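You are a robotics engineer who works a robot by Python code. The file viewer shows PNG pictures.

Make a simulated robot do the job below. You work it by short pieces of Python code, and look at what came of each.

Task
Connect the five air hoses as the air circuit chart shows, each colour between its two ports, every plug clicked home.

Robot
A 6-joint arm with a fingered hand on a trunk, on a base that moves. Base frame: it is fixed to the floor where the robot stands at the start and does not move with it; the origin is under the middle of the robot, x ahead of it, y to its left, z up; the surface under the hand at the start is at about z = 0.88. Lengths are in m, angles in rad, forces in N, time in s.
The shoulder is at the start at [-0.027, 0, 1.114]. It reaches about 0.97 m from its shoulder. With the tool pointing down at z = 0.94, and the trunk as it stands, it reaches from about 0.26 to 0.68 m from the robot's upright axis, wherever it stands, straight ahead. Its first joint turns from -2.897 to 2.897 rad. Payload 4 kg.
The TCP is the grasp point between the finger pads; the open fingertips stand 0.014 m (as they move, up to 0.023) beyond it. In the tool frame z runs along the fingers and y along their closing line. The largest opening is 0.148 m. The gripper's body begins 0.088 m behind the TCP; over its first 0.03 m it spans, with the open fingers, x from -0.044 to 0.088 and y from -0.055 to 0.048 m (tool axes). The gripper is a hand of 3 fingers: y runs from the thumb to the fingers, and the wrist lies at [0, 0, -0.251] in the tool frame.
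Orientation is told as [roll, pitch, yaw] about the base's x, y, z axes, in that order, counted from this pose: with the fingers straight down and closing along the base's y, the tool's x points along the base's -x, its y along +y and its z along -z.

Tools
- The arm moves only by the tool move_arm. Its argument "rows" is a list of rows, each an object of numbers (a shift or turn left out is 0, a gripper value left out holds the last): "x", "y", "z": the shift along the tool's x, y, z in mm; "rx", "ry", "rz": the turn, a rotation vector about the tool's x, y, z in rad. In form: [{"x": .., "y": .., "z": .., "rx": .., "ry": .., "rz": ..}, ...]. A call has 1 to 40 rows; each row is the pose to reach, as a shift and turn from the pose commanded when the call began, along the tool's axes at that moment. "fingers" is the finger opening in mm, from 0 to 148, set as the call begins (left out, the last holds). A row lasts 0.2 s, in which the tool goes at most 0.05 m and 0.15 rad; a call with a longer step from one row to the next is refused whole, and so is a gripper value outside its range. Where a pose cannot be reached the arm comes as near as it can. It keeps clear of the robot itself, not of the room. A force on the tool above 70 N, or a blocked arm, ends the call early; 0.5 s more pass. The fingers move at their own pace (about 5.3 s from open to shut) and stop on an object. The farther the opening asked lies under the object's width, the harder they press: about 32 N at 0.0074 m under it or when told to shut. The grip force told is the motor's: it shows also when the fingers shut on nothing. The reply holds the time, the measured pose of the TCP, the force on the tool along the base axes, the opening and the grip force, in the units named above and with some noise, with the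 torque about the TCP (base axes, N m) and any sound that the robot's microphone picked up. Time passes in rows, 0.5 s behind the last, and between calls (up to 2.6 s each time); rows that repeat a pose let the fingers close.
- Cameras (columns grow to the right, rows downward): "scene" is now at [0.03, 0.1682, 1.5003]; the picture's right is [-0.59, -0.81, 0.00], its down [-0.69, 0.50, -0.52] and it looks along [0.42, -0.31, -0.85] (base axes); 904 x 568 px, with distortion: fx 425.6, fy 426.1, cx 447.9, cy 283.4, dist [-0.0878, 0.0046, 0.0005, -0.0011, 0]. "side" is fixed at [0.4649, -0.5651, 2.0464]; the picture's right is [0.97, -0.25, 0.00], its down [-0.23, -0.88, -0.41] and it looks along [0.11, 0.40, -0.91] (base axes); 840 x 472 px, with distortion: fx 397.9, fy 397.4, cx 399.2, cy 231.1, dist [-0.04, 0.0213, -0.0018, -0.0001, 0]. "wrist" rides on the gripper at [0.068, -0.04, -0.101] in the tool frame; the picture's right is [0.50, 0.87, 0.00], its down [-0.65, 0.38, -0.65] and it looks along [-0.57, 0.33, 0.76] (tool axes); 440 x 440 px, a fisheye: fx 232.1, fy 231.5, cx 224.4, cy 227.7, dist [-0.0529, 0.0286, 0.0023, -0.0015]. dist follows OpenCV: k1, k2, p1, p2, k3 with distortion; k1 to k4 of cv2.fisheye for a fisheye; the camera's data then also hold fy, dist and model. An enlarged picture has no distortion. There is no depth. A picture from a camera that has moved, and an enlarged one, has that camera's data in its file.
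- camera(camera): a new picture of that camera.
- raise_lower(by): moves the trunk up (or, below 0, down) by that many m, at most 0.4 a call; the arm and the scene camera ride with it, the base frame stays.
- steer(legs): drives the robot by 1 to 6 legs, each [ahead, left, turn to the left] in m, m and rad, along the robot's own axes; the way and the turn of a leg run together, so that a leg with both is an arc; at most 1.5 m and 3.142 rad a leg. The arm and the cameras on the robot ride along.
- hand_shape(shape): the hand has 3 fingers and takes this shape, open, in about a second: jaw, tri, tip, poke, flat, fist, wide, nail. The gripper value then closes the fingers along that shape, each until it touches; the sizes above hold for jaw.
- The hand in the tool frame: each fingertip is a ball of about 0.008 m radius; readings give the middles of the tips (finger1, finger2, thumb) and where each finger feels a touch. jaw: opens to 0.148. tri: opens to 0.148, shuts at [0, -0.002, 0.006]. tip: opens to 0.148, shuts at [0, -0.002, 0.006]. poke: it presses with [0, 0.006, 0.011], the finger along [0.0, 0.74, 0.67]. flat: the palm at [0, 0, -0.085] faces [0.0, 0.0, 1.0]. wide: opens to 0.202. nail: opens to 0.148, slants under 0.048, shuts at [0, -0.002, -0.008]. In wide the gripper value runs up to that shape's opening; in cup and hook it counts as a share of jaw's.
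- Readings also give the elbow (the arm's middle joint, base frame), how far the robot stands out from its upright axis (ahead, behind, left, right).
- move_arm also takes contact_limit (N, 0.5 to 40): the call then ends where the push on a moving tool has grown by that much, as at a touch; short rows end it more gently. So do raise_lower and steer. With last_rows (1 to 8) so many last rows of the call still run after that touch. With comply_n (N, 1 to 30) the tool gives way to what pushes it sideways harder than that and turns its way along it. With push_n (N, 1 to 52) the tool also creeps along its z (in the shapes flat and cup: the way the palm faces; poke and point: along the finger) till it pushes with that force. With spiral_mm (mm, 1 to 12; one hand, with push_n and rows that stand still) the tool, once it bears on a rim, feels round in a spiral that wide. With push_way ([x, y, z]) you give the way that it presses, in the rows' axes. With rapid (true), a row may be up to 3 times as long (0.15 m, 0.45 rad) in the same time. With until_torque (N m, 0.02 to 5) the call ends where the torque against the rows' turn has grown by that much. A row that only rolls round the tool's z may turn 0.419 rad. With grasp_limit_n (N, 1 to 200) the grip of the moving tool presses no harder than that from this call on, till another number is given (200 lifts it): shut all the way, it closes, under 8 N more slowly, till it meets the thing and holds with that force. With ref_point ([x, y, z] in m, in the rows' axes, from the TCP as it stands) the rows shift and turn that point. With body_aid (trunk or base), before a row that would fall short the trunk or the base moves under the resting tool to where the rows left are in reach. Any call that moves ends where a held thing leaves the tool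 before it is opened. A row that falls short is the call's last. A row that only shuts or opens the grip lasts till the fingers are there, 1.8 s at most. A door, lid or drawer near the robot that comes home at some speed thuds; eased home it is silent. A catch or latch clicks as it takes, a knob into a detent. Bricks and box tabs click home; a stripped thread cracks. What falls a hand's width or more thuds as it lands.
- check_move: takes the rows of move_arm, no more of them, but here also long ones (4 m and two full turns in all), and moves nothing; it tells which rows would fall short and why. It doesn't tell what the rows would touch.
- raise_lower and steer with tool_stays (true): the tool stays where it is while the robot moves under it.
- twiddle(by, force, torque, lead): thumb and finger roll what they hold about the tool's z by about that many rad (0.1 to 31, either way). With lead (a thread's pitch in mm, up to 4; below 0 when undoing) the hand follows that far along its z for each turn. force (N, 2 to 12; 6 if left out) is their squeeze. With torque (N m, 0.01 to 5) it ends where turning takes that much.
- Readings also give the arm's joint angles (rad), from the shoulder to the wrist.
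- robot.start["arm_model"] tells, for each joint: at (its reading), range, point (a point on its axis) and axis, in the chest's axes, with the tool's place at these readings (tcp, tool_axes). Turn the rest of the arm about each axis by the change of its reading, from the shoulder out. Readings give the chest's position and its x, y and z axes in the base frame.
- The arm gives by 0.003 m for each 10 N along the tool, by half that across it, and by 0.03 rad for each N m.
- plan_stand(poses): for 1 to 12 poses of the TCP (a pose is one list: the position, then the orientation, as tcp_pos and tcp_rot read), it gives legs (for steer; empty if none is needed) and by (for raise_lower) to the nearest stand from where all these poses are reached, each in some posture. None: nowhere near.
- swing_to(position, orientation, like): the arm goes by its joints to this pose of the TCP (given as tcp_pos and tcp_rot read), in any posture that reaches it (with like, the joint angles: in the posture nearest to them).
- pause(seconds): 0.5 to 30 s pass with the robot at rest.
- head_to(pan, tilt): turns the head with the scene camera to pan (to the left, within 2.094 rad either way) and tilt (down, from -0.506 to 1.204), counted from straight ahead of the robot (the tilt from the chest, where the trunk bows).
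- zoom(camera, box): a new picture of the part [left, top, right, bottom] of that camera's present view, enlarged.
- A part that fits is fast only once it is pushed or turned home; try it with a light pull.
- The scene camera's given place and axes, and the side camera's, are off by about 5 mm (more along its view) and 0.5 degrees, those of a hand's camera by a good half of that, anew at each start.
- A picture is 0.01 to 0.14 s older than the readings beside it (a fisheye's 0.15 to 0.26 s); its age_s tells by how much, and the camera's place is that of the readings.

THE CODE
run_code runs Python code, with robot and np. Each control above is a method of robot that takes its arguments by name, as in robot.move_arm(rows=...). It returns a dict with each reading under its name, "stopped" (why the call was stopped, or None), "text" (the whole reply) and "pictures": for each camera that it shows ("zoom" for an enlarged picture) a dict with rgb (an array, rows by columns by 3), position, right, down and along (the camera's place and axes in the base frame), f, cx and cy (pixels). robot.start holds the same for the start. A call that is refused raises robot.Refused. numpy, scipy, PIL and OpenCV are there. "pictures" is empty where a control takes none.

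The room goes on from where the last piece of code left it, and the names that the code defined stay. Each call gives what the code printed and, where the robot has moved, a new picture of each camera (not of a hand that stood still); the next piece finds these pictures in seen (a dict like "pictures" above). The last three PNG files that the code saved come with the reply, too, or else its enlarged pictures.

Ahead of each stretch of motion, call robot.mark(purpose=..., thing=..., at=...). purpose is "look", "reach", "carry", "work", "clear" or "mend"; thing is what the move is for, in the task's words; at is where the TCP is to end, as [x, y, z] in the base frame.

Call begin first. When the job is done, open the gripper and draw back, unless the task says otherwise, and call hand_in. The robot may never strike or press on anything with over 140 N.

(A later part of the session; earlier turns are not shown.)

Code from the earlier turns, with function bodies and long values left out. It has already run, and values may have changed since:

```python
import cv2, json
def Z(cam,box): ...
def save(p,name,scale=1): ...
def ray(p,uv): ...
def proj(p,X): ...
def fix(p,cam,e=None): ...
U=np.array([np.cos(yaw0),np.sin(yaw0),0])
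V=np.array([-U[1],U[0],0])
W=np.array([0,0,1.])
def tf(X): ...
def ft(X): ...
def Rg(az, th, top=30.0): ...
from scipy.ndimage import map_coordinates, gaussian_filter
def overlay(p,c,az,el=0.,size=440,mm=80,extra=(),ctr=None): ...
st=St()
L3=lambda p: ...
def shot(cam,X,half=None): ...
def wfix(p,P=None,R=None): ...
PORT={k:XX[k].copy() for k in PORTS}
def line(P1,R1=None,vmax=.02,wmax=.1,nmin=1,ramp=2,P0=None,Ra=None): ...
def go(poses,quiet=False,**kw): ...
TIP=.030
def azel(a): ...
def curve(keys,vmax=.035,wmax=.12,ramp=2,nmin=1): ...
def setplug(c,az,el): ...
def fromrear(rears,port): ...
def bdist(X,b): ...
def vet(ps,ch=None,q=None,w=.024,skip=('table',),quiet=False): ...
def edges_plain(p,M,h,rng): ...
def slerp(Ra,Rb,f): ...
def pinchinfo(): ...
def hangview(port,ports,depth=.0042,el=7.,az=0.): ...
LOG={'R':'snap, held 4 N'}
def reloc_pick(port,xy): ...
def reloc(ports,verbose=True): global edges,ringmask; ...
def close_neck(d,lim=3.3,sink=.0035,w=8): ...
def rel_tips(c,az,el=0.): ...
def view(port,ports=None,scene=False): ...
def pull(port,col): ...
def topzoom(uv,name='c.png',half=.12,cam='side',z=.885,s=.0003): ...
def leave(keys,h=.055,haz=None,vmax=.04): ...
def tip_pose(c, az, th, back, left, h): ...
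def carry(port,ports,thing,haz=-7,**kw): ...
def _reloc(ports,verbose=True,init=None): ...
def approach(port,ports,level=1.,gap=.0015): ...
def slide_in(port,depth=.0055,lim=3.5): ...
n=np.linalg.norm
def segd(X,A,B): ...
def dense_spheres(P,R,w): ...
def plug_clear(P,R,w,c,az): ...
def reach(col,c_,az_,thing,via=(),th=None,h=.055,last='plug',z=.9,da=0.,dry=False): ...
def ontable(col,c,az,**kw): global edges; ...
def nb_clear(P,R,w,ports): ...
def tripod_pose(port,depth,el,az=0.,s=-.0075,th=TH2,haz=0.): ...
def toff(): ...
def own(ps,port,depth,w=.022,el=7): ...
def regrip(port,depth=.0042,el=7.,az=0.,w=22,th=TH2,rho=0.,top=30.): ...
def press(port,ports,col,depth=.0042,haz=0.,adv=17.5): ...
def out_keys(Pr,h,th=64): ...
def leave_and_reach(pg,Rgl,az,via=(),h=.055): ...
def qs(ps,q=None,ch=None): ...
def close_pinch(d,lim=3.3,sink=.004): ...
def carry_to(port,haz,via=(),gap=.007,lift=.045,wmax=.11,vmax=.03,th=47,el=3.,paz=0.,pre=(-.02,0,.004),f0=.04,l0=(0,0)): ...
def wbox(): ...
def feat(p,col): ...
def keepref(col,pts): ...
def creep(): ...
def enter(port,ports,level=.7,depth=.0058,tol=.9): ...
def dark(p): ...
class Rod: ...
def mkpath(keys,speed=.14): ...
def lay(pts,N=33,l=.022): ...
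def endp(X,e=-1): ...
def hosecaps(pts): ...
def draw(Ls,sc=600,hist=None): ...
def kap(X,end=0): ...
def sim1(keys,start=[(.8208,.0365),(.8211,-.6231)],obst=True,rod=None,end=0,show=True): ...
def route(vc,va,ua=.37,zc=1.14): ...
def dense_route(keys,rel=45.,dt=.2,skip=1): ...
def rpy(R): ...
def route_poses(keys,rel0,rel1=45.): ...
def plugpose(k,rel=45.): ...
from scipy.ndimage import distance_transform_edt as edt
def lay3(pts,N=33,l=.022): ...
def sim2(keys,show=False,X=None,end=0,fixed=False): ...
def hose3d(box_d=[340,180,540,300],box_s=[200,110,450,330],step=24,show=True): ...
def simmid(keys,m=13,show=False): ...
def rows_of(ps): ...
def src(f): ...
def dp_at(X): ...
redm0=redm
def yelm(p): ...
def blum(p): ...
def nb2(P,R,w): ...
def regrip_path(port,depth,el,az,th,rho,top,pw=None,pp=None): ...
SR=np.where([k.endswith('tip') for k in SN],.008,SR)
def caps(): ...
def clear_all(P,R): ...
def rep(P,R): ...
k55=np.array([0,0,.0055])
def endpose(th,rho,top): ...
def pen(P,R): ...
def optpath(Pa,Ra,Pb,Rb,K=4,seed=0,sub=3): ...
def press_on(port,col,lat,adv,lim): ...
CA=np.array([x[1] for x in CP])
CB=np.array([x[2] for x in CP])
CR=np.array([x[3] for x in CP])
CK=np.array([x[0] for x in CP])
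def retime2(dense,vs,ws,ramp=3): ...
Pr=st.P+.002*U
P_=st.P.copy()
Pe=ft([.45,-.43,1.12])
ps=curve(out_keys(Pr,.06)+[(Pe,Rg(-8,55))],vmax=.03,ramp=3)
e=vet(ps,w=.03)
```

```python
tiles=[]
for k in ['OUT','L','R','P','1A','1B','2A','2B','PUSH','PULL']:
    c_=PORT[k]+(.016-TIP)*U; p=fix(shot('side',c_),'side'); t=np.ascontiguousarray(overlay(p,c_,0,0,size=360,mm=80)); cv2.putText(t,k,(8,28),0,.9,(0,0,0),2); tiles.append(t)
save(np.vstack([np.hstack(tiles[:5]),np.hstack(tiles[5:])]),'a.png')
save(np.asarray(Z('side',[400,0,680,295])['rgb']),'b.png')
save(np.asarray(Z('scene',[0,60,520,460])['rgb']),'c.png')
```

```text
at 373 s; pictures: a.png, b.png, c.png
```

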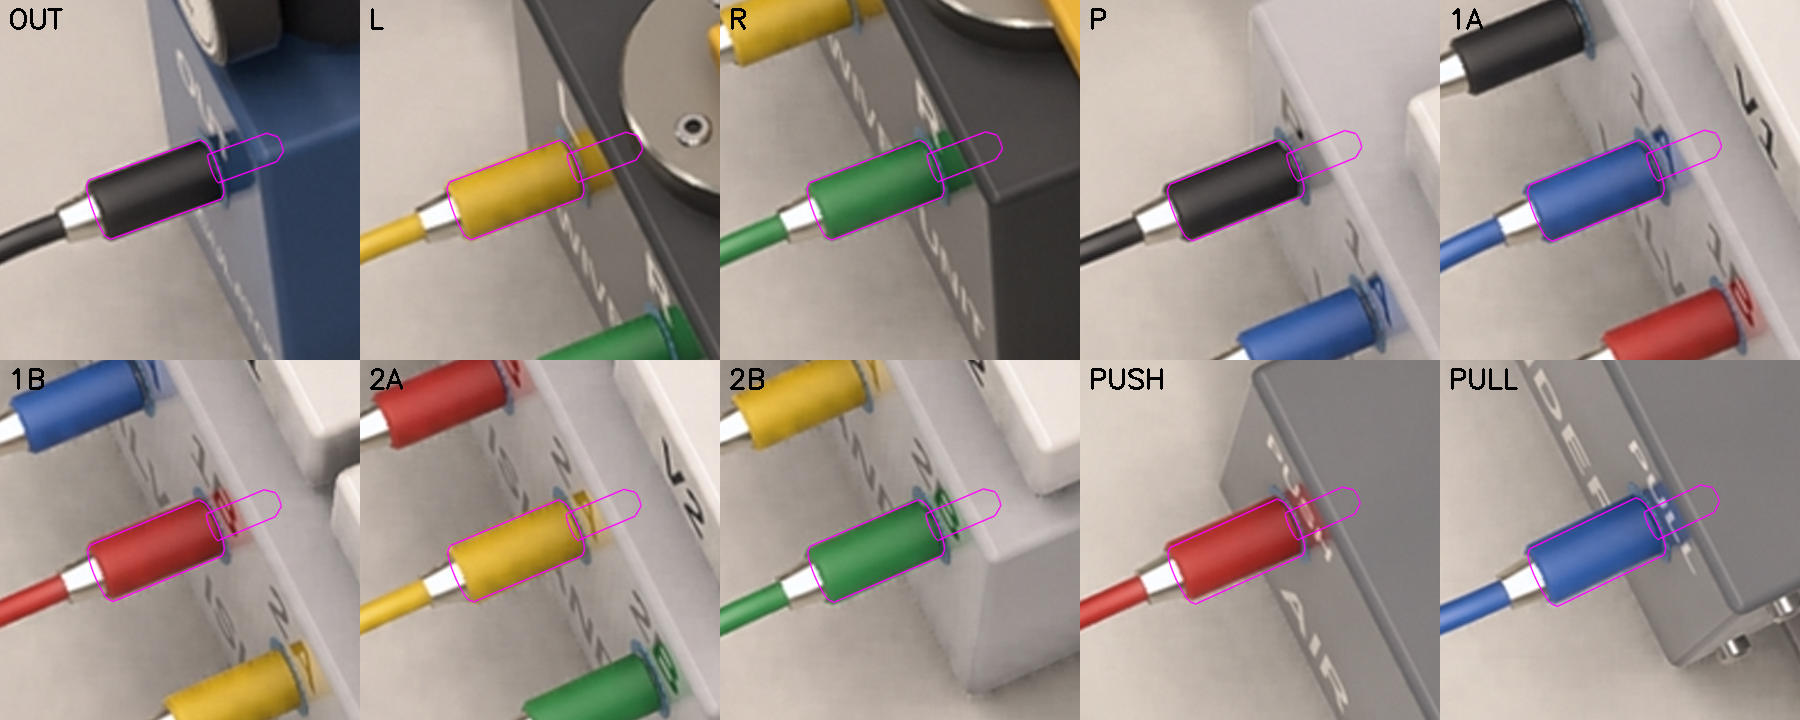

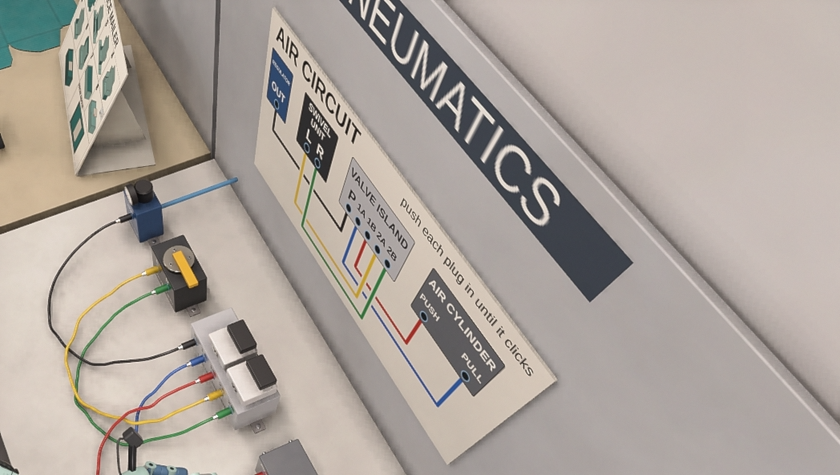

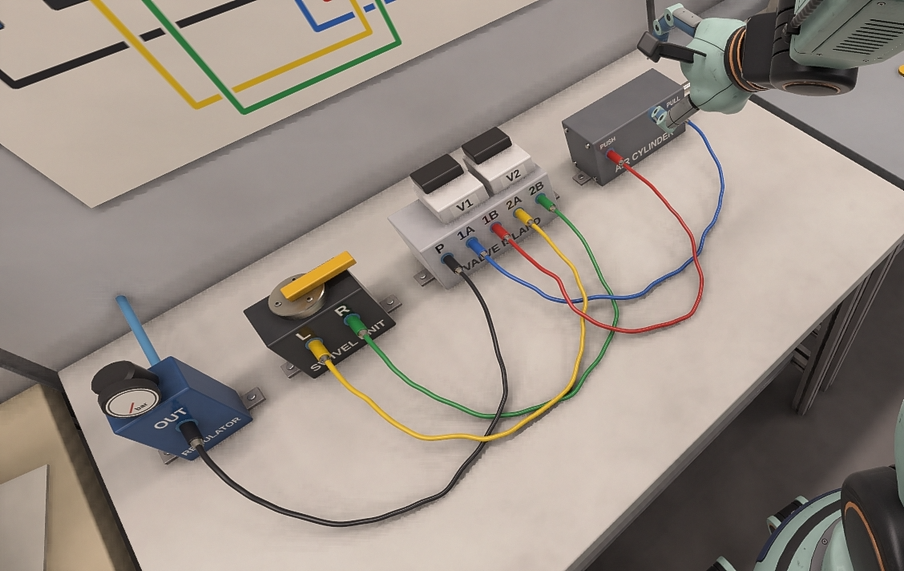

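```python
cols=dict(OUT='k',L='y',R='g',P='k');cols.update({'1A':'b','1B':'r','2A':'y','2B':'g','PUSH':'r','PULL':'b'})
tiles=[]
for k in ['P','1A','1B','2A','2B']:
    c_=PORT[k]+(.016-TIP)*U; acc=[]
    for i in range(4):
        p=fix(shot('side',c_),'side'); us_,vs_=np.meshgrid(np.linspace(-.04,.006,690),np.linspace(.012,-.012,240))
        X=PORT[k]+us_[...,None]*U+vs_[...,None]*V; uv=proj(p,X.reshape(-1,3)); im=np.asarray(p['rgb']).astype(float)
        acc.append(np.stack([map_coordinates(im[...,j],uv[:,::-1].T,order=1).reshape(us_.shape) for j in range(3)],-1))
    t=np.mean(acc,0); tiles.append(t.astype(np.uint8))
    prof=gaussian_filter(t[105:135].mean(0).min(1),2); gq=np.gradient(prof); u_=us_[0]*1e3
    m1=(u_>-39)&(u_<-32); m2=(u_>-30)&(u_<-22)
    print(k,'ferrule rear %.2f'%u_[m1][gq[m1].argmax()],'sleeve rear %.2f'%u_[m2][gq[m2].argmin()])
save(np.vstack(tiles),'a.png')
```

```text
P ferrule rear -36.86 sleeve rear -28.38
1A ferrule rear -36.86 sleeve rear -28.45
1B ferrule rear -35.79 sleeve rear -27.31
2A ferrule rear -35.79 sleeve rear -27.25
2B ferrule rear -36.53 sleeve rear -27.92
at 373 s; pictures: a.png
```

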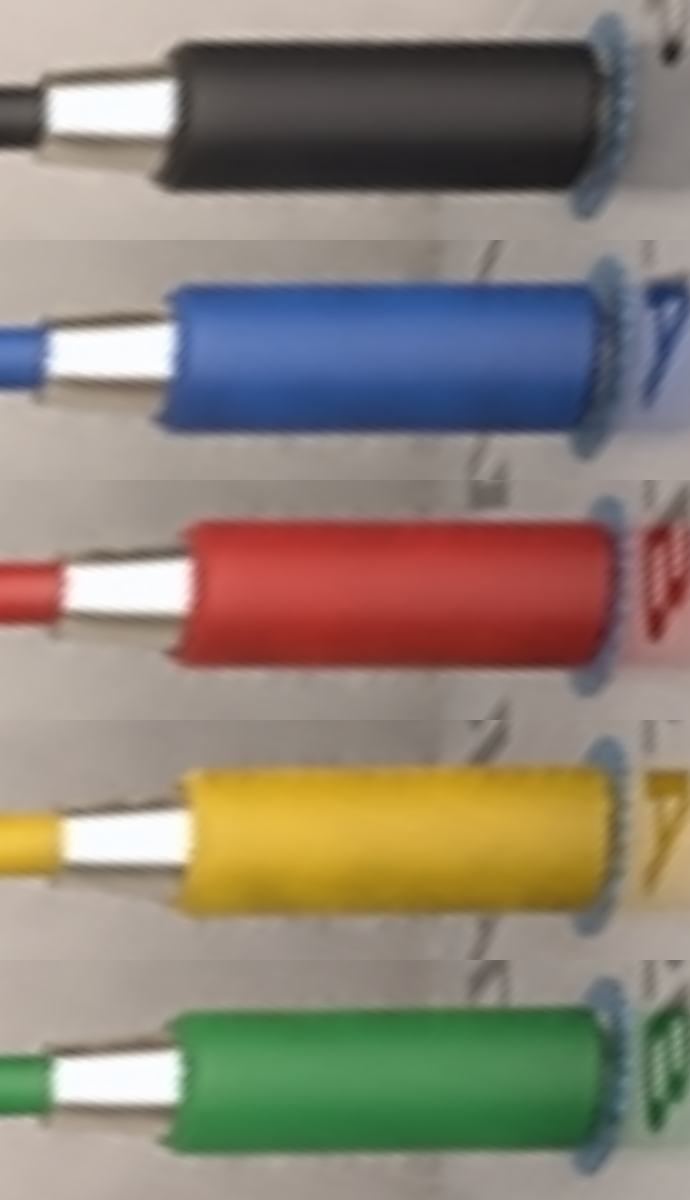

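```python
tiles2=[]
for k in ['OUT','L','R','PUSH','PULL']:
    c_=PORT[k]+(.016-TIP)*U; acc=[]
    for i in range(4):
        p=fix(shot('side',c_),'side'); X=PORT[k]+us_[...,None]*U+vs_[...,None]*V; uv=proj(p,X.reshape(-1,3)); im=np.asarray(p['rgb']).astype(float)
        acc.append(np.stack([map_coordinates(im[...,j],uv[:,::-1].T,order=1).reshape(us_.shape) for j in range(3)],-1))
    t=np.mean(acc,0); tiles2.append(t.astype(np.uint8))
    prof=gaussian_filter(t[105:135].mean(0).min(1),2); gq=np.gradient(prof)
    print(k,'ferrule rear %.2f'%u_[m1][gq[m1].argmax()],'sleeve rear %.2f'%u_[m2][gq[m2].argmin()],tf(PORT[k]))
print([tf(PORT[k]) for k in ['P','1A','1B','2A','2B']])
save(np.hstack([np.vstack(tiles),np.vstack(tiles2)]),'a.png')
save(np.asarray(Z('scene',[215,165,365,260])['rgb']),'b.png')
```

```text
OUT ferrule rear -35.99 sleeve rear -27.58 [0.5958 0.2282 0.9352]
L ferrule rear -36.19 sleeve rear -27.78 [0.5957 0.0784 0.9352]
R ferrule rear -35.93 sleeve rear -27.45 [0.5957 0.0284 0.9352]
PUSH ferrule rear -36.06 sleeve rear -27.58 [ 0.596  -0.4096  0.9352]
PULL ferrule rear -36.13 sleeve rear -27.58 [ 0.5962 -0.5538  0.9352]
[array([ 0.5958, -0.1116,  0.9353]), array([ 0.5958, -0.1516,  0.9353]), array([ 0.5958, -0.1916,  0.9353]), array([ 0.5958, -0.2315,  0.9353]), array([ 0.5958, -0.2715,  0.9352])]
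at 373 s; pictures: a.png, b.png
```

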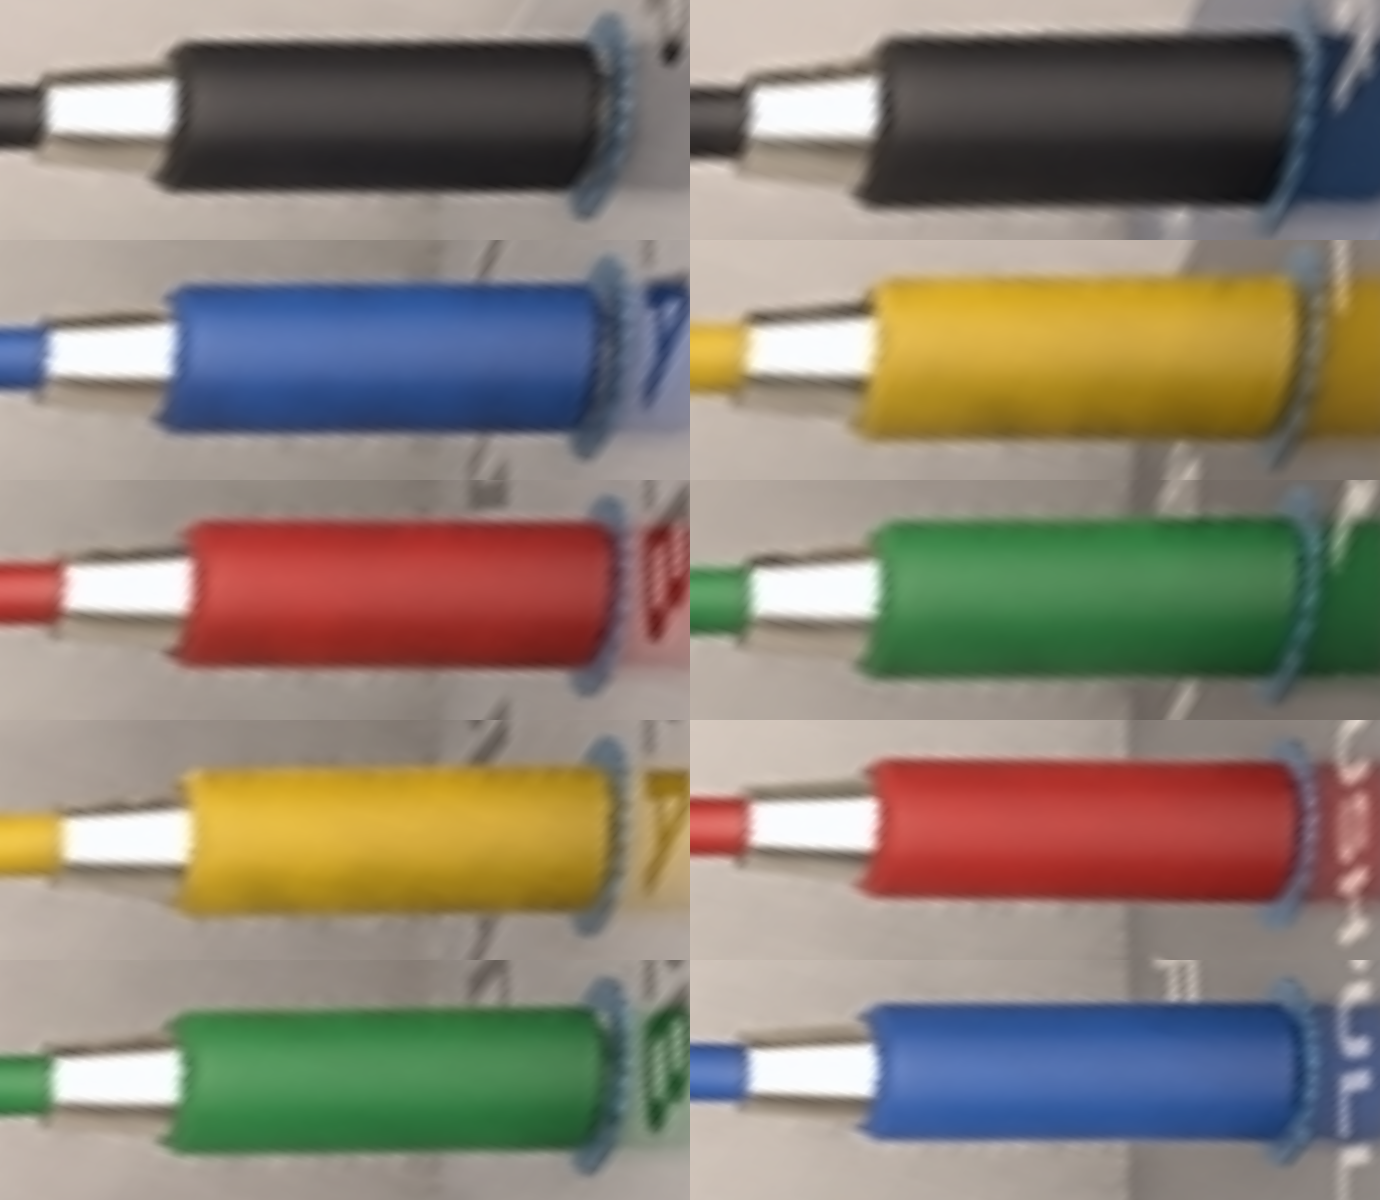

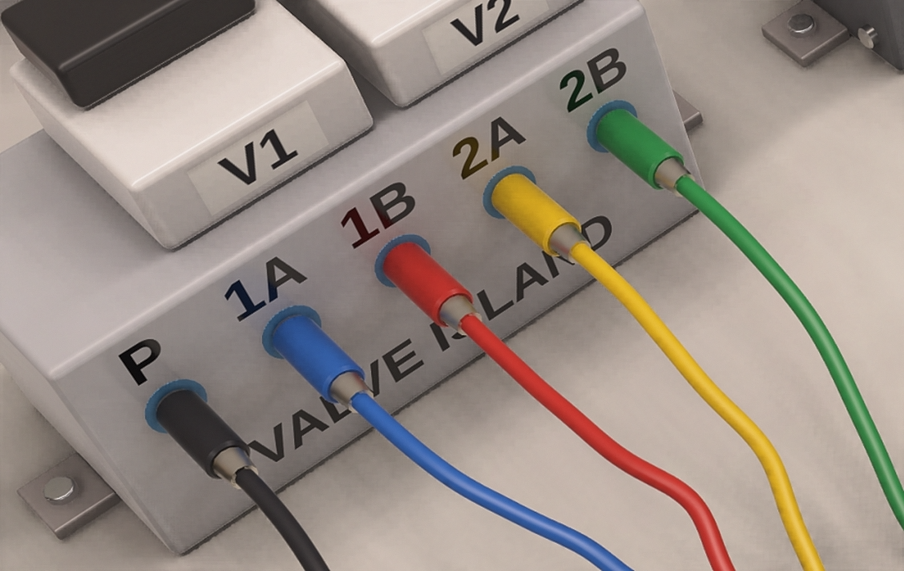

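```python
def blkm(p):
    im=np.asarray(p['rgb']).astype(float); return im.max(2)<105
def grnm(p):
    im=np.asarray(p['rgb']).astype(float); return (im[...,1]-im[...,0]>20)&(im[...,1]-im[...,2]>22)
def blum(p):
    im=np.asarray(p['rgb']).astype(float); return (im[...,2]-im[...,0]>45)&(im[...,2]-im[...,1]>28)
pd_=fix(Z('side',[315,195,440,285]),'side'); ps_=fix(Z('scene',[220,170,420,330]),'scene')
def trace(port,mask):
    Ds=[gaussian_filter(edt(~mask(p))-edt(mask(p)),1.5) for p in (pd_,ps_)]; x=tf(PORT[port])+[-.04,0,0]; out=[x]; dv=np.zeros(3)
    for i in range(13):
        vv,zz=np.meshgrid(np.linspace(-.007,.007,29),np.linspace(-.005,.005,21)); Q=x+dv*[0,1,1]+np.c_[np.full(vv.size,-.01),vv.ravel(),zz.ravel()]
        Xw=np.array([ft(q) for q in Q]); s=sum(map_coordinates(D,proj(p,Xw)[:,::-1].T,order=1,cval=50) for p,D in zip((pd_,ps_),Ds))+np.hypot(vv,zz).ravel()*300
        y=Q[s.argmin()]; dv=y-x; x=y; out.append(x)
    return np.array(out)
HS={k:trace(k,m) for k,m in [('P',blkm),('1A',blum),('1B',redm0),('2A',yelm),('2B',grnm)]}
ims=[np.ascontiguousarray(np.asarray(p['rgb']).astype(np.uint8)) for p in (pd_,ps_)]
for k,H_ in HS.items():
    print(k,(H_[::2]*1e3).round().astype(int).tolist())
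    for p,im in zip((pd_,ps_),ims):
        for q in proj(p,np.array([ft(h) for h in H_])): cv2.circle(im,(int(q[0]),int(q[1])),2,(255,0,255),-1)
save(ims[0],'a.png'); save(ims[1],'b.png')
```

```text
P [[556, -112, 935], [536, -111, 932], [516, -108, 929], [496, -104, 927], [476, -97, 924], [456, -87, 920], [436, -76, 913]]
1A [[556, -152, 935], [536, -152, 934], [516, -156, 928], [496, -163, 922], [476, -171, 916], [456, -176, 911], [436, -195, 906]]
1B [[556, -192, 935], [536, -191, 935], [516, -191, 935], [496, -192, 933], [476, -196, 930], [456, -198, 927], [436, -191, 920]]
2A [[556, -232, 935], [536, -232, 934], [516, -231, 932], [496, -229, 927], [476, -230, 921], [456, -225, 916], [436, -217, 912]]
2B [[556, -272, 935], [536, -272, 934], [516, -272, 929], [496, -270, 922], [476, -265, 915], [456, -258, 908], [436, -251, 901]]
at 373 s; pictures: a.png, b.png
```

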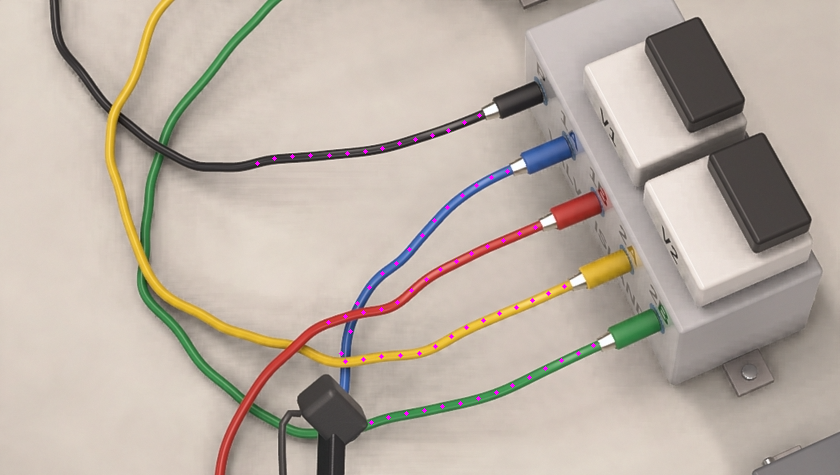

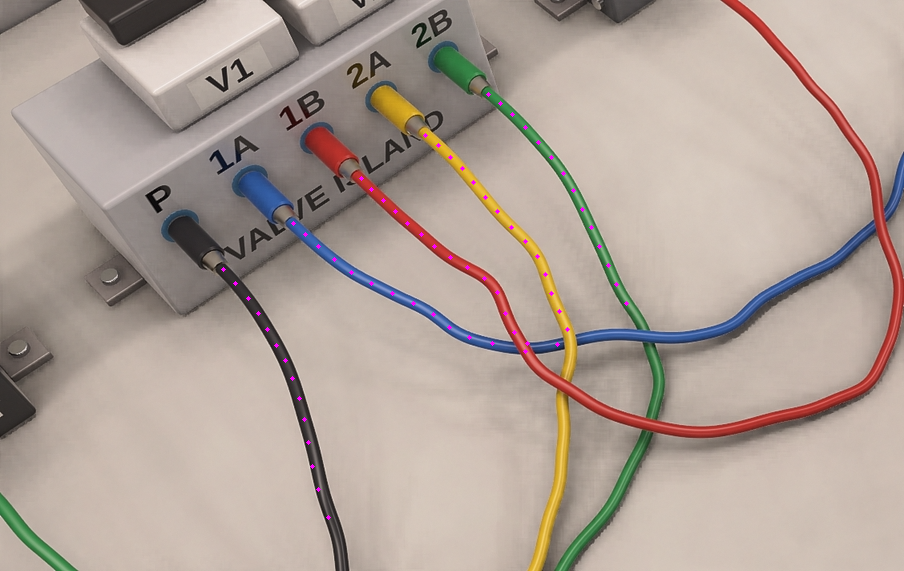

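```python
ORD=['P','1A','1B','2A','2B']
def setcaps(port):
    global CA,CB,CR,CK
    C=[(g_,ft([0,0,0]),ft([0,.01,0]),.001) for g_ in ('1A','2A')]
    for k in ORD:
        g_='own' if k==port else '1A' if ORD.index(k)<ORD.index(port) else '2A'; H_=[ft(h) for h in HS[k][::2]]+[ft(HS[k][-1])]
        C+=[(g_,PORT[k],PORT[k]-.024*U,.0067),(g_,PORT[k]-.024*U,PORT[k]-.035*U,.0045)]+[(g_,a_,b_,.003) for a_,b_ in zip(H_[:-1],H_[1:])]
    CA=np.array([x[1] for x in C]); CB=np.array([x[2] for x in C]); CR=np.array([x[3] for x in C]); CK=np.array([x[0] for x in C])
def homepose(port,th,rho,top,k=.5):
    keep=st.top,st.rho; st.top,st.rho=top,rho; P2,R2=tripod_pose(port,.016,0,0,th=th); P2=P2+toff()*k; st.top,st.rho=keep; return P2,R2
for port in ['1A','P','2B']:
    setcaps(port); res_=[]
    for th in (66,69):
      for rho in range(-60,61,5):
        for top in range(5,56,5):
            P2,R2=homepose(port,th,rho,top); d_,_=clear_all(P2,R2)
            res_.append((round((pen(P2,R2)**2).sum()+.004*abs(rho+30-top)+.003*abs(top-30)-.05*min(5,d_[:,:2].min()*1e3),2),th,rho,top))
    res_.sort(); print(port)
    for x in res_[:5]+[x for x in res_ if x[1]==69][:2]: print('  ',x,rep(*homepose(port,*x[1:])))
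```

```text
1A
   (np.float64(-0.02), 66, -30, 45) [(4.9, 'thbase'), (5.1, 'f2dip'), (3.8, 'f2tip')]
   (np.float64(0.01), 66, -30, 50) [(6.7, 'palm'), (6.5, 'f2tip+'), (3.8, 'f2tip')]
   (np.float64(0.01), 66, -25, 50) [(8.0, 'thbase'), (4.5, 'f2dip'), (3.8, 'f2tip')]
   (np.float64(0.02), 69, -30, 45) [(4.7, 'palm'), (4.2, 'f2dip'), (3.8, 'f2tip')]
   (np.float64(0.03), 66, -25, 55) [(9.7, 'f1tip+'), (5.9, 'f2tip+'), (3.9, 'f2tip')]
   (np.float64(0.02), 69, -30, 45) [(4.7, 'palm'), (4.2, 'f2dip'), (3.8, 'f2tip')]
   (np.float64(0.03), 69, -30, 50) [(4.6, 'palm'), (6.1, 'f2tip+'), (3.8, 'f2tip')]
P
   (np.float64(-0.1), 69, 10, 15) [(1026.8, 'wrist'), (5.2, 'f2pip+'), (3.5, 'f2tip')]
   (np.float64(-0.1), 69, 20, 20) [(1024.9, 'wrist'), (5.8, 'f2pip+'), (3.5, 'f2tip')]
   (np.float64(-0.09), 66, 15, 15) [(1039.4, 'wrist'), (5.6, 'f2pip+'), (3.4, 'f2tip')]
   (np.float64(-0.09), 69, 5, 10) [(1026.9, 'wrist'), (6.1, 'f2pip'), (3.4, 'f2tip')]
   (np.float64(-0.09), 69, 15, 15) [(1026.2, 'wrist'), (7.8, 'f2pip+'), (3.5, 'f2tip')]
   (np.float64(-0.1), 69, 10, 15) [(1026.8, 'wrist'), (5.2, 'f2pip+'), (3.5, 'f2tip')]
   (np.float64(-0.1), 69, 20, 20) [(1024.9, 'wrist'), (5.8, 'f2pip+'), (3.5, 'f2tip')]
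2B
   (np.float64(-0.07), 66, 45, 30) [(6.2, 'thtip+'), (1059.6, 'wrist'), (3.6, 'f2tip')]
   (np.float64(-0.07), 69, 45, 30) [(5.5, 'thtip+'), (1047.5, 'wrist'), (3.6, 'f2tip')]
   (np.float64(-0.05), 66, 40, 25) [(5.8, 'thtip+'), (1063.2, 'wrist'), (3.5, 'f2tip')]
   (np.float64(-0.05), 66, 50, 30) [(7.8, 'thtip+'), (1055.6, 'wrist'), (3.6, 'f2tip')]
   (np.float64(-0.05), 66, 50, 35) [(6.6, 'thtip+'), (1055.5, 'wrist'), (3.6, 'f2tip')]
   (np.float64(-0.07), 69, 45, 30) [(5.5, 'thtip+'), (1047.5, 'wrist'), (3.6, 'f2tip')]
   (np.float64(-0.05), 69, 40, 25) [(5.2, 'thtip+'), (1050.6, 'wrist'), (3.6, 'f2tip')]
at 373 s; pictures: none, as the robot has not moved
```

```python
def inpath(port,th,rho,top):
    setcaps(port); Pb,Rb=homepose(port,th,rho,top); Ra=slerp(Rb,Rg(0,62),.35); Pa=Pb-.018*U+.05*W-.008*np.sign(rho)*V
    best=min([optpath(Pa,Ra,Pb,Rb,K=3,seed=s) for s in range(3)],key=lambda x:x[0]); print(port,'cost',round(best[0],2))
    for p,R in best[1][::6]: print('   ',(tf(p+R@k55-PORT[port])*1e3).round(1),np.round(azel(R[:,2])),rep(p,R))
    return best[1]
def pen(P,R):
    d,uu=clear_all(P,R); w=np.interp(uu,[.44,.47,.50,.53,.55],[.1,.2,.45,1,1.5])[:,None]
    return np.r_[(np.clip(.0028-d,0,None)*w*[1,1,1.5]).ravel()*1e3,np.clip(uu+SR-.593,0,None)*2e3]
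DS=dense_spheres(np.zeros(3),np.eye(3),.025); SX=np.array([s[1] for s in DS])
GP={'1A':(68,-30,45),'P':(69,-28,40),'2B':(69,35,22)}
INP={k:inpath(k,*v) for k,v in GP.items()}
DPV=ft([.0013,.0002,.001])
def to_port(port,head=(),via=()):
    dn=[(p-DPV,R) for p,R in INP[port]]; P_,R_=st.P.copy(),st.R.copy(); head=list(head) or [(P_,R_)]
    st.P,st.R=head[-1]; mid=curve(list(via)+[dn[0],dn[12]],vmax=.002,wmax=.01,ramp=0); st.P,st.R=P_,R_
    al=head+mid+dn[13:]; dist=np.array([min(n(p-dn[-1][0]),n(p-head[0][0]) if len(head)>1 else 9) for p,_ in al])
    return retime2(al,np.interp(dist,[0,.025,.06,.12],[.007,.009,.022,.04]),[.12]*len(al),ramp=1)
psA=to_port('1A',via=[(ft([.52,-.2,1.04]),slerp(st.R,INP['1A'][0][1],.85))]); e=vet(psA); print(robot.check_move(rows=rows_of(psA))['text'][:100])
```

```text
1A cost 1.67
    [-39.6   9.8  49.6] [ -8. -23.] [(19.2, 'thdip'), (45.5, 'f2tip+'), (27.4, 'thtip')]
    [-38.1   9.8  44.1] [ -7. -23.] [(14.2, 'thpip'), (40.9, 'f2tip+'), (22.2, 'thtip')]
    [-36.6   9.7  38.8] [ -5. -23.] [(9.3, 'thpip'), (36.4, 'f2tip+'), (17.2, 'thtip')]
    [-35.1   9.4  33.5] [ -4. -23.] [(5.5, 'thpip'), (32.1, 'f2tip+'), (12.5, 'thtip')]
    [-33.6   9.2  28.1] [ -3. -23.] [(3.4, 'thpip'), (27.7, 'f2tip+'), (8.3, 'thtip')]
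    [-31.9   8.9  23. ] [ -2. -22.] [(2.7, 'thpip'), (23.6, 'f2tip+'), (5.0, 'thtip')]
    [-30.    8.4  17.9] [ -3. -22.] [(2.9, 'thpip'), (19.7, 'f2tip+'), (3.1, 'thtip')]
    [-28.    7.5  13. ] [ -5. -21.] [(4.9, 'thpip'), (15.7, 'f2tip+'), (2.9, 'thtip')]
    [-25.9   6.3   8.4] [ -7. -21.] [(7.9, 'thpip+'), (11.9, 'f2dip'), (3.4, 'thtip')]
    [-23.7   4.2   4. ] [ -9. -20.] [(7.8, 'thbase'), (8.1, 'f2dip'), (3.3, 'f2tip')]
    [-21.5   1.5  -0.1] [-11. -19.] [(5.4, 'palm'), (4.3, 'f2dip'), (4.3, 'f2tip')]
P cost 1.39
    [-39.6   9.7  49.7] [ -8. -22.] [(1071.0, 'wrist'), (44.2, 'f2tip+'), (28.7, 'thtip')]
    [-38.    9.4  44.7] [ -8. -22.] [(1066.0, 'wrist'), (39.7, 'f2tip+'), (23.8, 'thtip')]
    [-36.5   9.   39.6] [ -8. -22.] [(1060.9, 'wrist'), (35.3, 'f2tip+'), (19.0, 'thtip')]
    [-34.9   8.6  34.5] [ -8. -22.] [(1055.8, 'wrist'), (31.0, 'f2tip+'), (14.4, 'thtip')]
    [-33.3   8.1  29.5] [ -9. -22.] [(1050.5, 'wrist'), (26.8, 'f2tip+'), (10.3, 'thtip')]
    [-31.6   7.5  24.5] [ -9. -22.] [(1045.2, 'wrist'), (22.6, 'f2tip+'), (6.8, 'thtip')]
    [-29.8   6.8  19.5] [ -9. -21.] [(1039.7, 'wrist'), (18.4, 'f2tip+'), (4.4, 'thtip')]
    [-28.    5.9  14.6] [ -9. -21.] [(1033.8, 'wrist'), (14.3, 'f2tip+'), (3.2, 'thtip')]
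    [-26.    4.8   9.7] [-10. -20.] [(1027.4, 'wrist'), (10.0, 'f2tip+'), (2.7, 'thtip')]
    [-23.8   3.3   4.9] [-10. -20.] [(1019.8, 'wrist'), (5.5, 'f2dip'), (3.6, 'thtip')]
    [-21.5   1.5   0.1] [-10. -18.] [(1011.4, 'wrist'), (0.8, 'f2dip'), (-3.3, 'palm')]
2B cost 1.55
    [-39.6  -8.2  51. ] [  9. -22.] [(45.8, 'thtip+'), (1109.2, 'palm'), (28.0, 'f2tip')]
    [-38.2  -8.2  45.3] [ 10. -22.] [(41.0, 'thtip+'), (1104.3, 'palm'), (22.5, 'f2tip')]
    [-36.7  -8.1  39.7] [ 10. -21.] [(36.3, 'thtip+'), (1099.4, 'palm'), (17.3, 'f2tip')]
    [-35.3  -8.   34.2] [ 10. -21.] [(31.7, 'thtip+'), (1094.3, 'wrist'), (12.5, 'f2tip')]
    [-33.8  -7.8  28.6] [ 10. -21.] [(27.4, 'thtip+'), (1088.5, 'wrist'), (8.3, 'f2tip')]
    [-32.2  -7.5  23.3] [ 11. -20.] [(23.3, 'thtip+'), (1082.7, 'wrist'), (5.0, 'f2tip')]
    [-30.6  -7.   18. ] [ 11. -20.] [(19.2, 'thtip+'), (1076.9, 'wrist'), (3.2, 'f2tip')]
    [-28.8  -6.2  13. ] [ 11. -19.] [(15.3, 'thdip'), (1071.0, 'wrist'), (2.9, 'f2tip')]
    [-26.7  -5.    8.7] [ 12. -19.] [(11.7, 'thtip+'), (1065.2, 'wrist'), (2.8, 'f2tip')]
    [-24.3  -2.8   4.8] [ 12. -18.] [(7.7, 'thtip+'), (1059.3, 'wrist'), (3.0, 'f2tip')]
    [-21.5   0.1   1.5] [ 12. -17.] [(3.8, 'thtip+'), (1053.2, 'wrist'), (4.0, 'f2tip')]
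rows 16 ik err 0.0000 max dq 0.39 qmin [-0.39  0.    2.12 -1.17 -1.07  0.07] qmax [ 0.39  0.67  2.35  0.47 -0.37  1.95] {'valve': (6, 'f1tip', 15), 'vbody': (30, 'f1tip', 14), 'table': (10, 'thpip', 15)}
every row is in reach
fingertips at the last pose, as now bent (base frame): [[0.603, -0.017, 0.965]
at 373 s; pictures: scene, wrist, side
```

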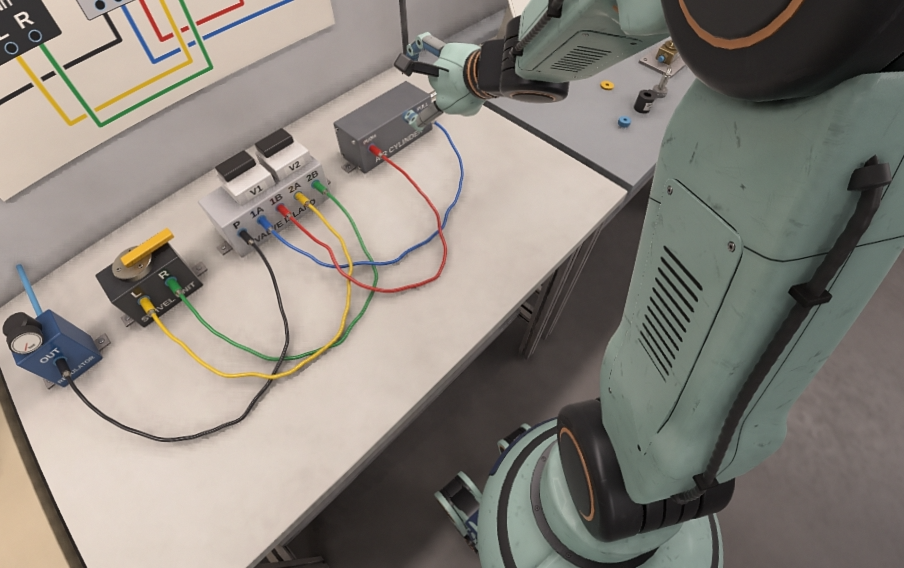

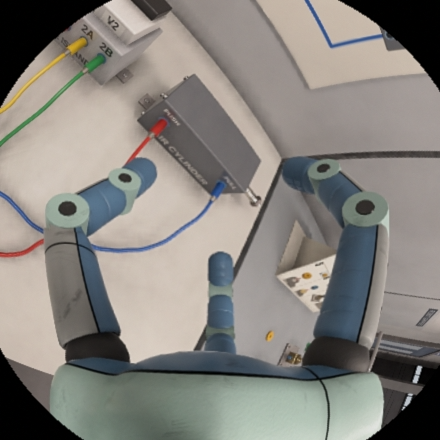

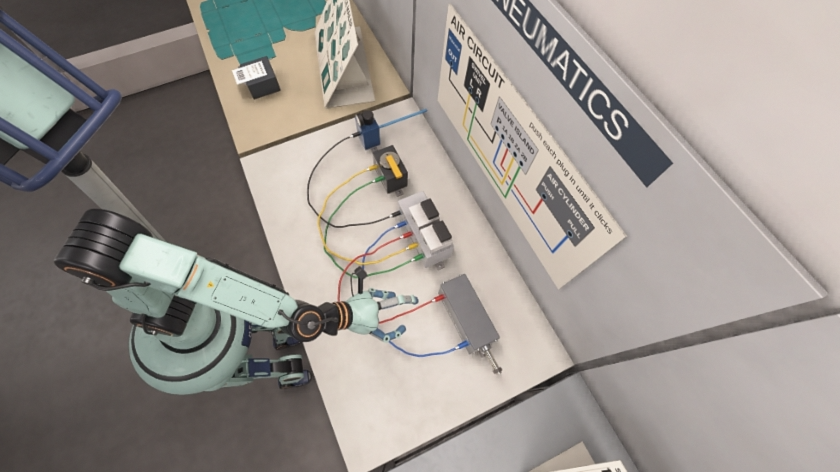

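```python
def to_port(port,head=(),via=(),vm=.028):
    dn=[(p-DPV,R) for p,R in INP[port]]; P_,R_=st.P.copy(),st.R.copy(); head=list(head) or [(P_,R_)]
    st.P,st.R=head[-1]; mid=curve(list(via)+[dn[0],dn[12]],vmax=.002,wmax=.01,ramp=0); st.P,st.R=P_,R_
    al=head+mid+dn[13:]; dist=np.array([min(n(p-dn[-1][0]),n(p-head[0][0]) if len(head)>1 else 9) for p,_ in al])
    return retime2(al,np.interp(dist,[0,.025,.06,.12],[.007,.009,.02,vm]),[.11]*len(al),ramp=1)
psA=to_port('1A',via=[(ft([.52,-.2,1.04]),slerp(st.R,INP['1A'][0][1],.85))]); e=vet(psA)
print([(tf(p-PORT['1A'])*1e3).round().tolist() for p,_ in psA[9:]])
if e[0]<1e-3 and e[1]<.45:
    robot.mark(purpose='mend',thing='blue hose plug in 1A, 1 mm short of its seat',at=L3(psA[-1][0]))
    r=go(psA,fingers=25); st.dP=DPV.copy(); st.th,st.rho,st.top=GP['1A']; setplug(PORT['1A']+(.0152-TIP)*U,0,0); view('1A')
```

```text
rows 20 ik err 0.0000 max dq 0.27 qmin [-0.39  0.    2.12 -1.22 -1.07  0.07] qmax [ 0.41  0.67  2.35  0.47 -0.37  2.  ] {'valve': (6, 'f1tip', 19), 'vbody': (30, 'f1tip', 18), 'table': (10, 'thpip', 19)}
[[-75.0, -47.0, 104.0], [-66.0, -26.0, 91.0], [-58.0, -9.0, 77.0], [-51.0, 5.0, 63.0], [-45.0, 10.0, 47.0], [-42.0, 10.0, 35.0], [-38.0, 9.0, 25.0], [-36.0, 8.0, 17.0], [-32.0, 7.0, 9.0], [-29.0, 4.0, 3.0], [-28.0, 2.0, 1.0]]
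t 377.6 tcp [ 0.5678 -0.1496  0.9366] err [-0.2 -0.4  0.6] rot [-0.002  0.004 -0.   ] F [-0.6 -0.2 -0.6] w 0.0247 g 0.0 q [-0.39  0.67  2.12  0.46 -1.06  0.07]
    tips [[17.9, 9.3, 6.4], [-17.9, 10.6, 6.1], [0.0, -20.0, 6.2]] touch None
model px: w tip [442. 276.] rear [254. 591.]  d tip [1323.  304.] rear [924. 469.]
predicted tip - port [15.2  0.   0. ] azel 0.0 0.0
at 378 s; pictures: scene, wrist, side, a.png
```

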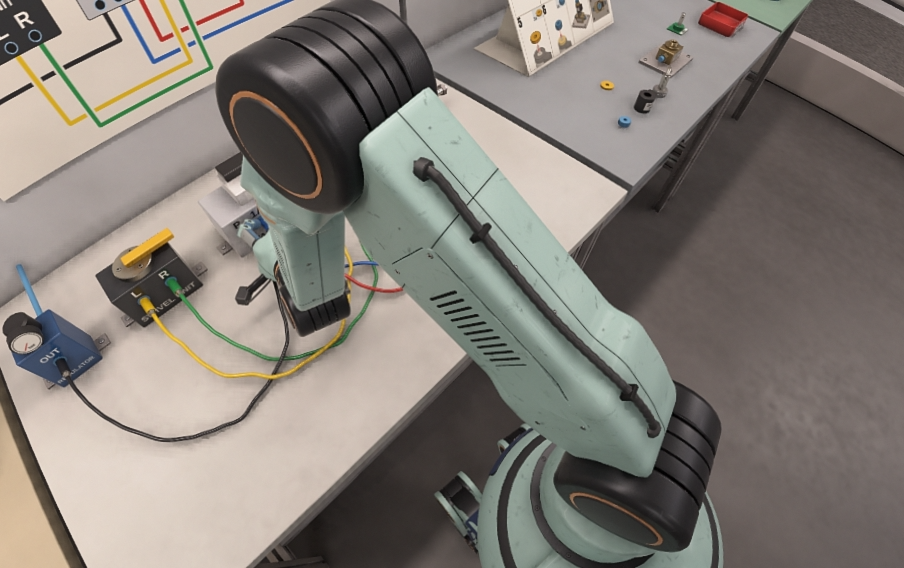

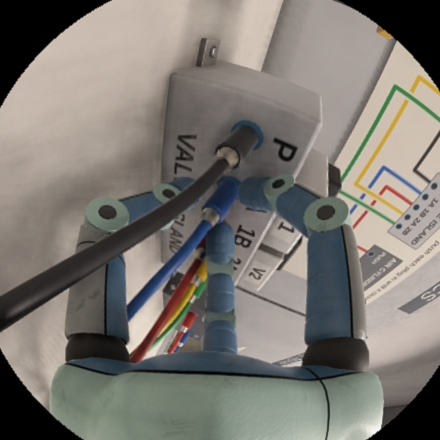

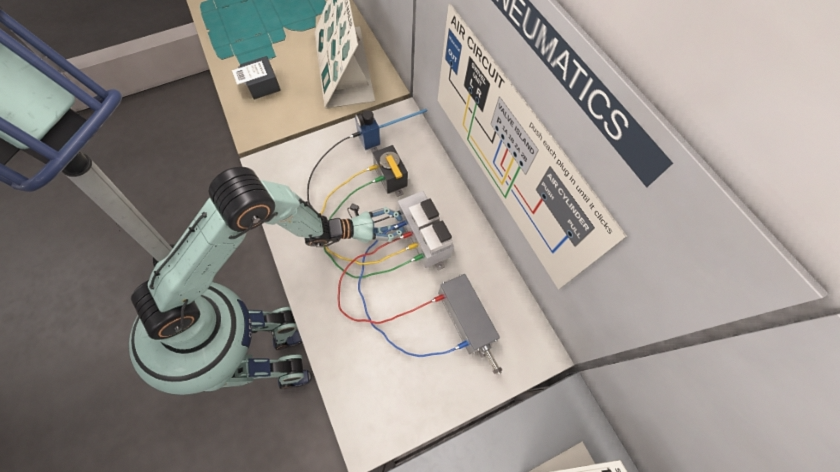

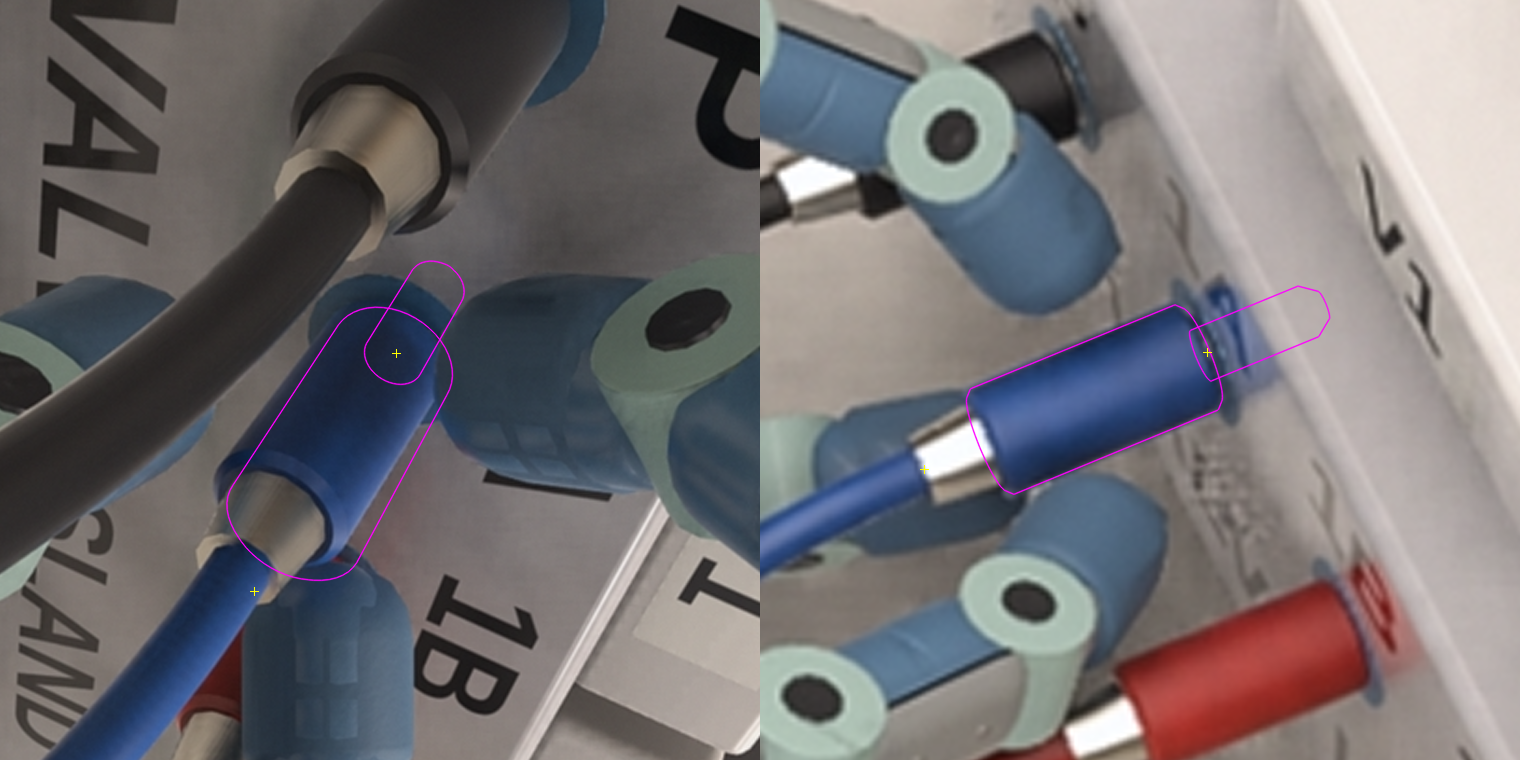

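```python
def gapof(k,N=3):
    c_=PORT[k]+(.016-TIP)*U; acc=[]
    for i in range(N):
        p=fix(shot('side',c_),'side'); X=PORT[k]+us_[...,None]*U+vs_[...,None]*V; uv=proj(p,X.reshape(-1,3)); im=np.asarray(p['rgb']).astype(float)
        acc.append(np.stack([map_coordinates(im[...,j],uv[:,::-1].T,order=1).reshape(us_.shape) for j in range(3)],-1))
    t=np.mean(acc,0); gq=np.gradient(gaussian_filter(t[105:135].mean(0).min(1),2))
    print(k,'ferrule rear %.2f'%u_[m1][gq[m1].argmax()],'sleeve rear %.2f'%u_[m2][gq[m2].argmin()]); return t.astype(np.uint8)
def dp_from(picks):
    p=fix(wfix(st.wraw,st.P+st.dP),'wrist'); es=[]
    for X,xy in picks:
        o,dd=ray(p,st.un['w'](xy)); e=X-o; es.append(e-dd*(e@dd))
    print('dP change',(tf(np.mean(es,0))*1e3).round(1)); st.dP=st.dP+np.mean(es,0)
def reseat(port,col,adv=7.):
    P3,R3=homepose(port,*GP[port],k=.65); P3=P3-st.dP
    robot.mark(purpose='mend',thing='press %s hose plug fully home in %s'%(col,port),at=L3(P3+.001*U))
    r=go(line(P3,R3,vmax=.002,ramp=0,nmin=2)+[(P3,R3)]*3,fingers=0,grasp_limit_n=20); t=r.get('touch')
    if not(t and all(t)): print('not all fingers touch'); return
    st.P0=P3; r=go([(P3+d*U/1000,R3) for d in np.linspace(0,adv,5)[1:]],contact_limit=18)
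dp_from([(PORT['1A']-.0368*U,(237,570)),(PORT['1A'],(382,348))])
t0_=gapof('1A'); reseat('1A','blue'); save(np.vstack([t0_,gapof('1A')]),'a.png')
```

```text
dP change [-0.2 -0.5  1.9]
1A ferrule rear -36.86 sleeve rear -28.38
t 378.9 tcp [ 0.5695 -0.1484  0.9351] err [ 1.4 -0.1  1. ] rot [-0.002  0.002  0.004] F [ 1.8 -0.   2. ] w 0.0097 g 20.6 q [-0.39  0.68  2.12  0.47 -1.07  0.07]
    tips [[11.5, 4.6, 7.0], [-11.2, 7.2, 6.1], [0.6, -9.3, 4.7]] touch [[0.0067, 0.006, 0.0087], [-0.0073, 0.0053, 0.0052], [-0.0002, -0.0052, 0.0038]]
    !! mean force: [0.18, 0.07, 1.39]
t 380.0 tcp [ 0.5703 -0.1488  0.9357] err [-4.8 -0.4  1.6] rot [-0.003 -0.001  0.002] F [-9.3  1.3  3.1] w 0.0099 g 20.2 q [-0.39  0.68  2.11  0.46 -1.06  0.07]
    tips [[10.8, 5.4, 5.4], [-11.5, 6.0, 5.6], [0.6, -9.3, 4.7]] touch [[0.0068, 0.0059, 0.0094], [-0.0068, 0.003, 0.0048], [0.0, -0.0055, 0.0032]]
1A ferrule rear -36.66 sleeve rear -28.18
at 380 s; pictures: scene, wrist, side, a.png
```

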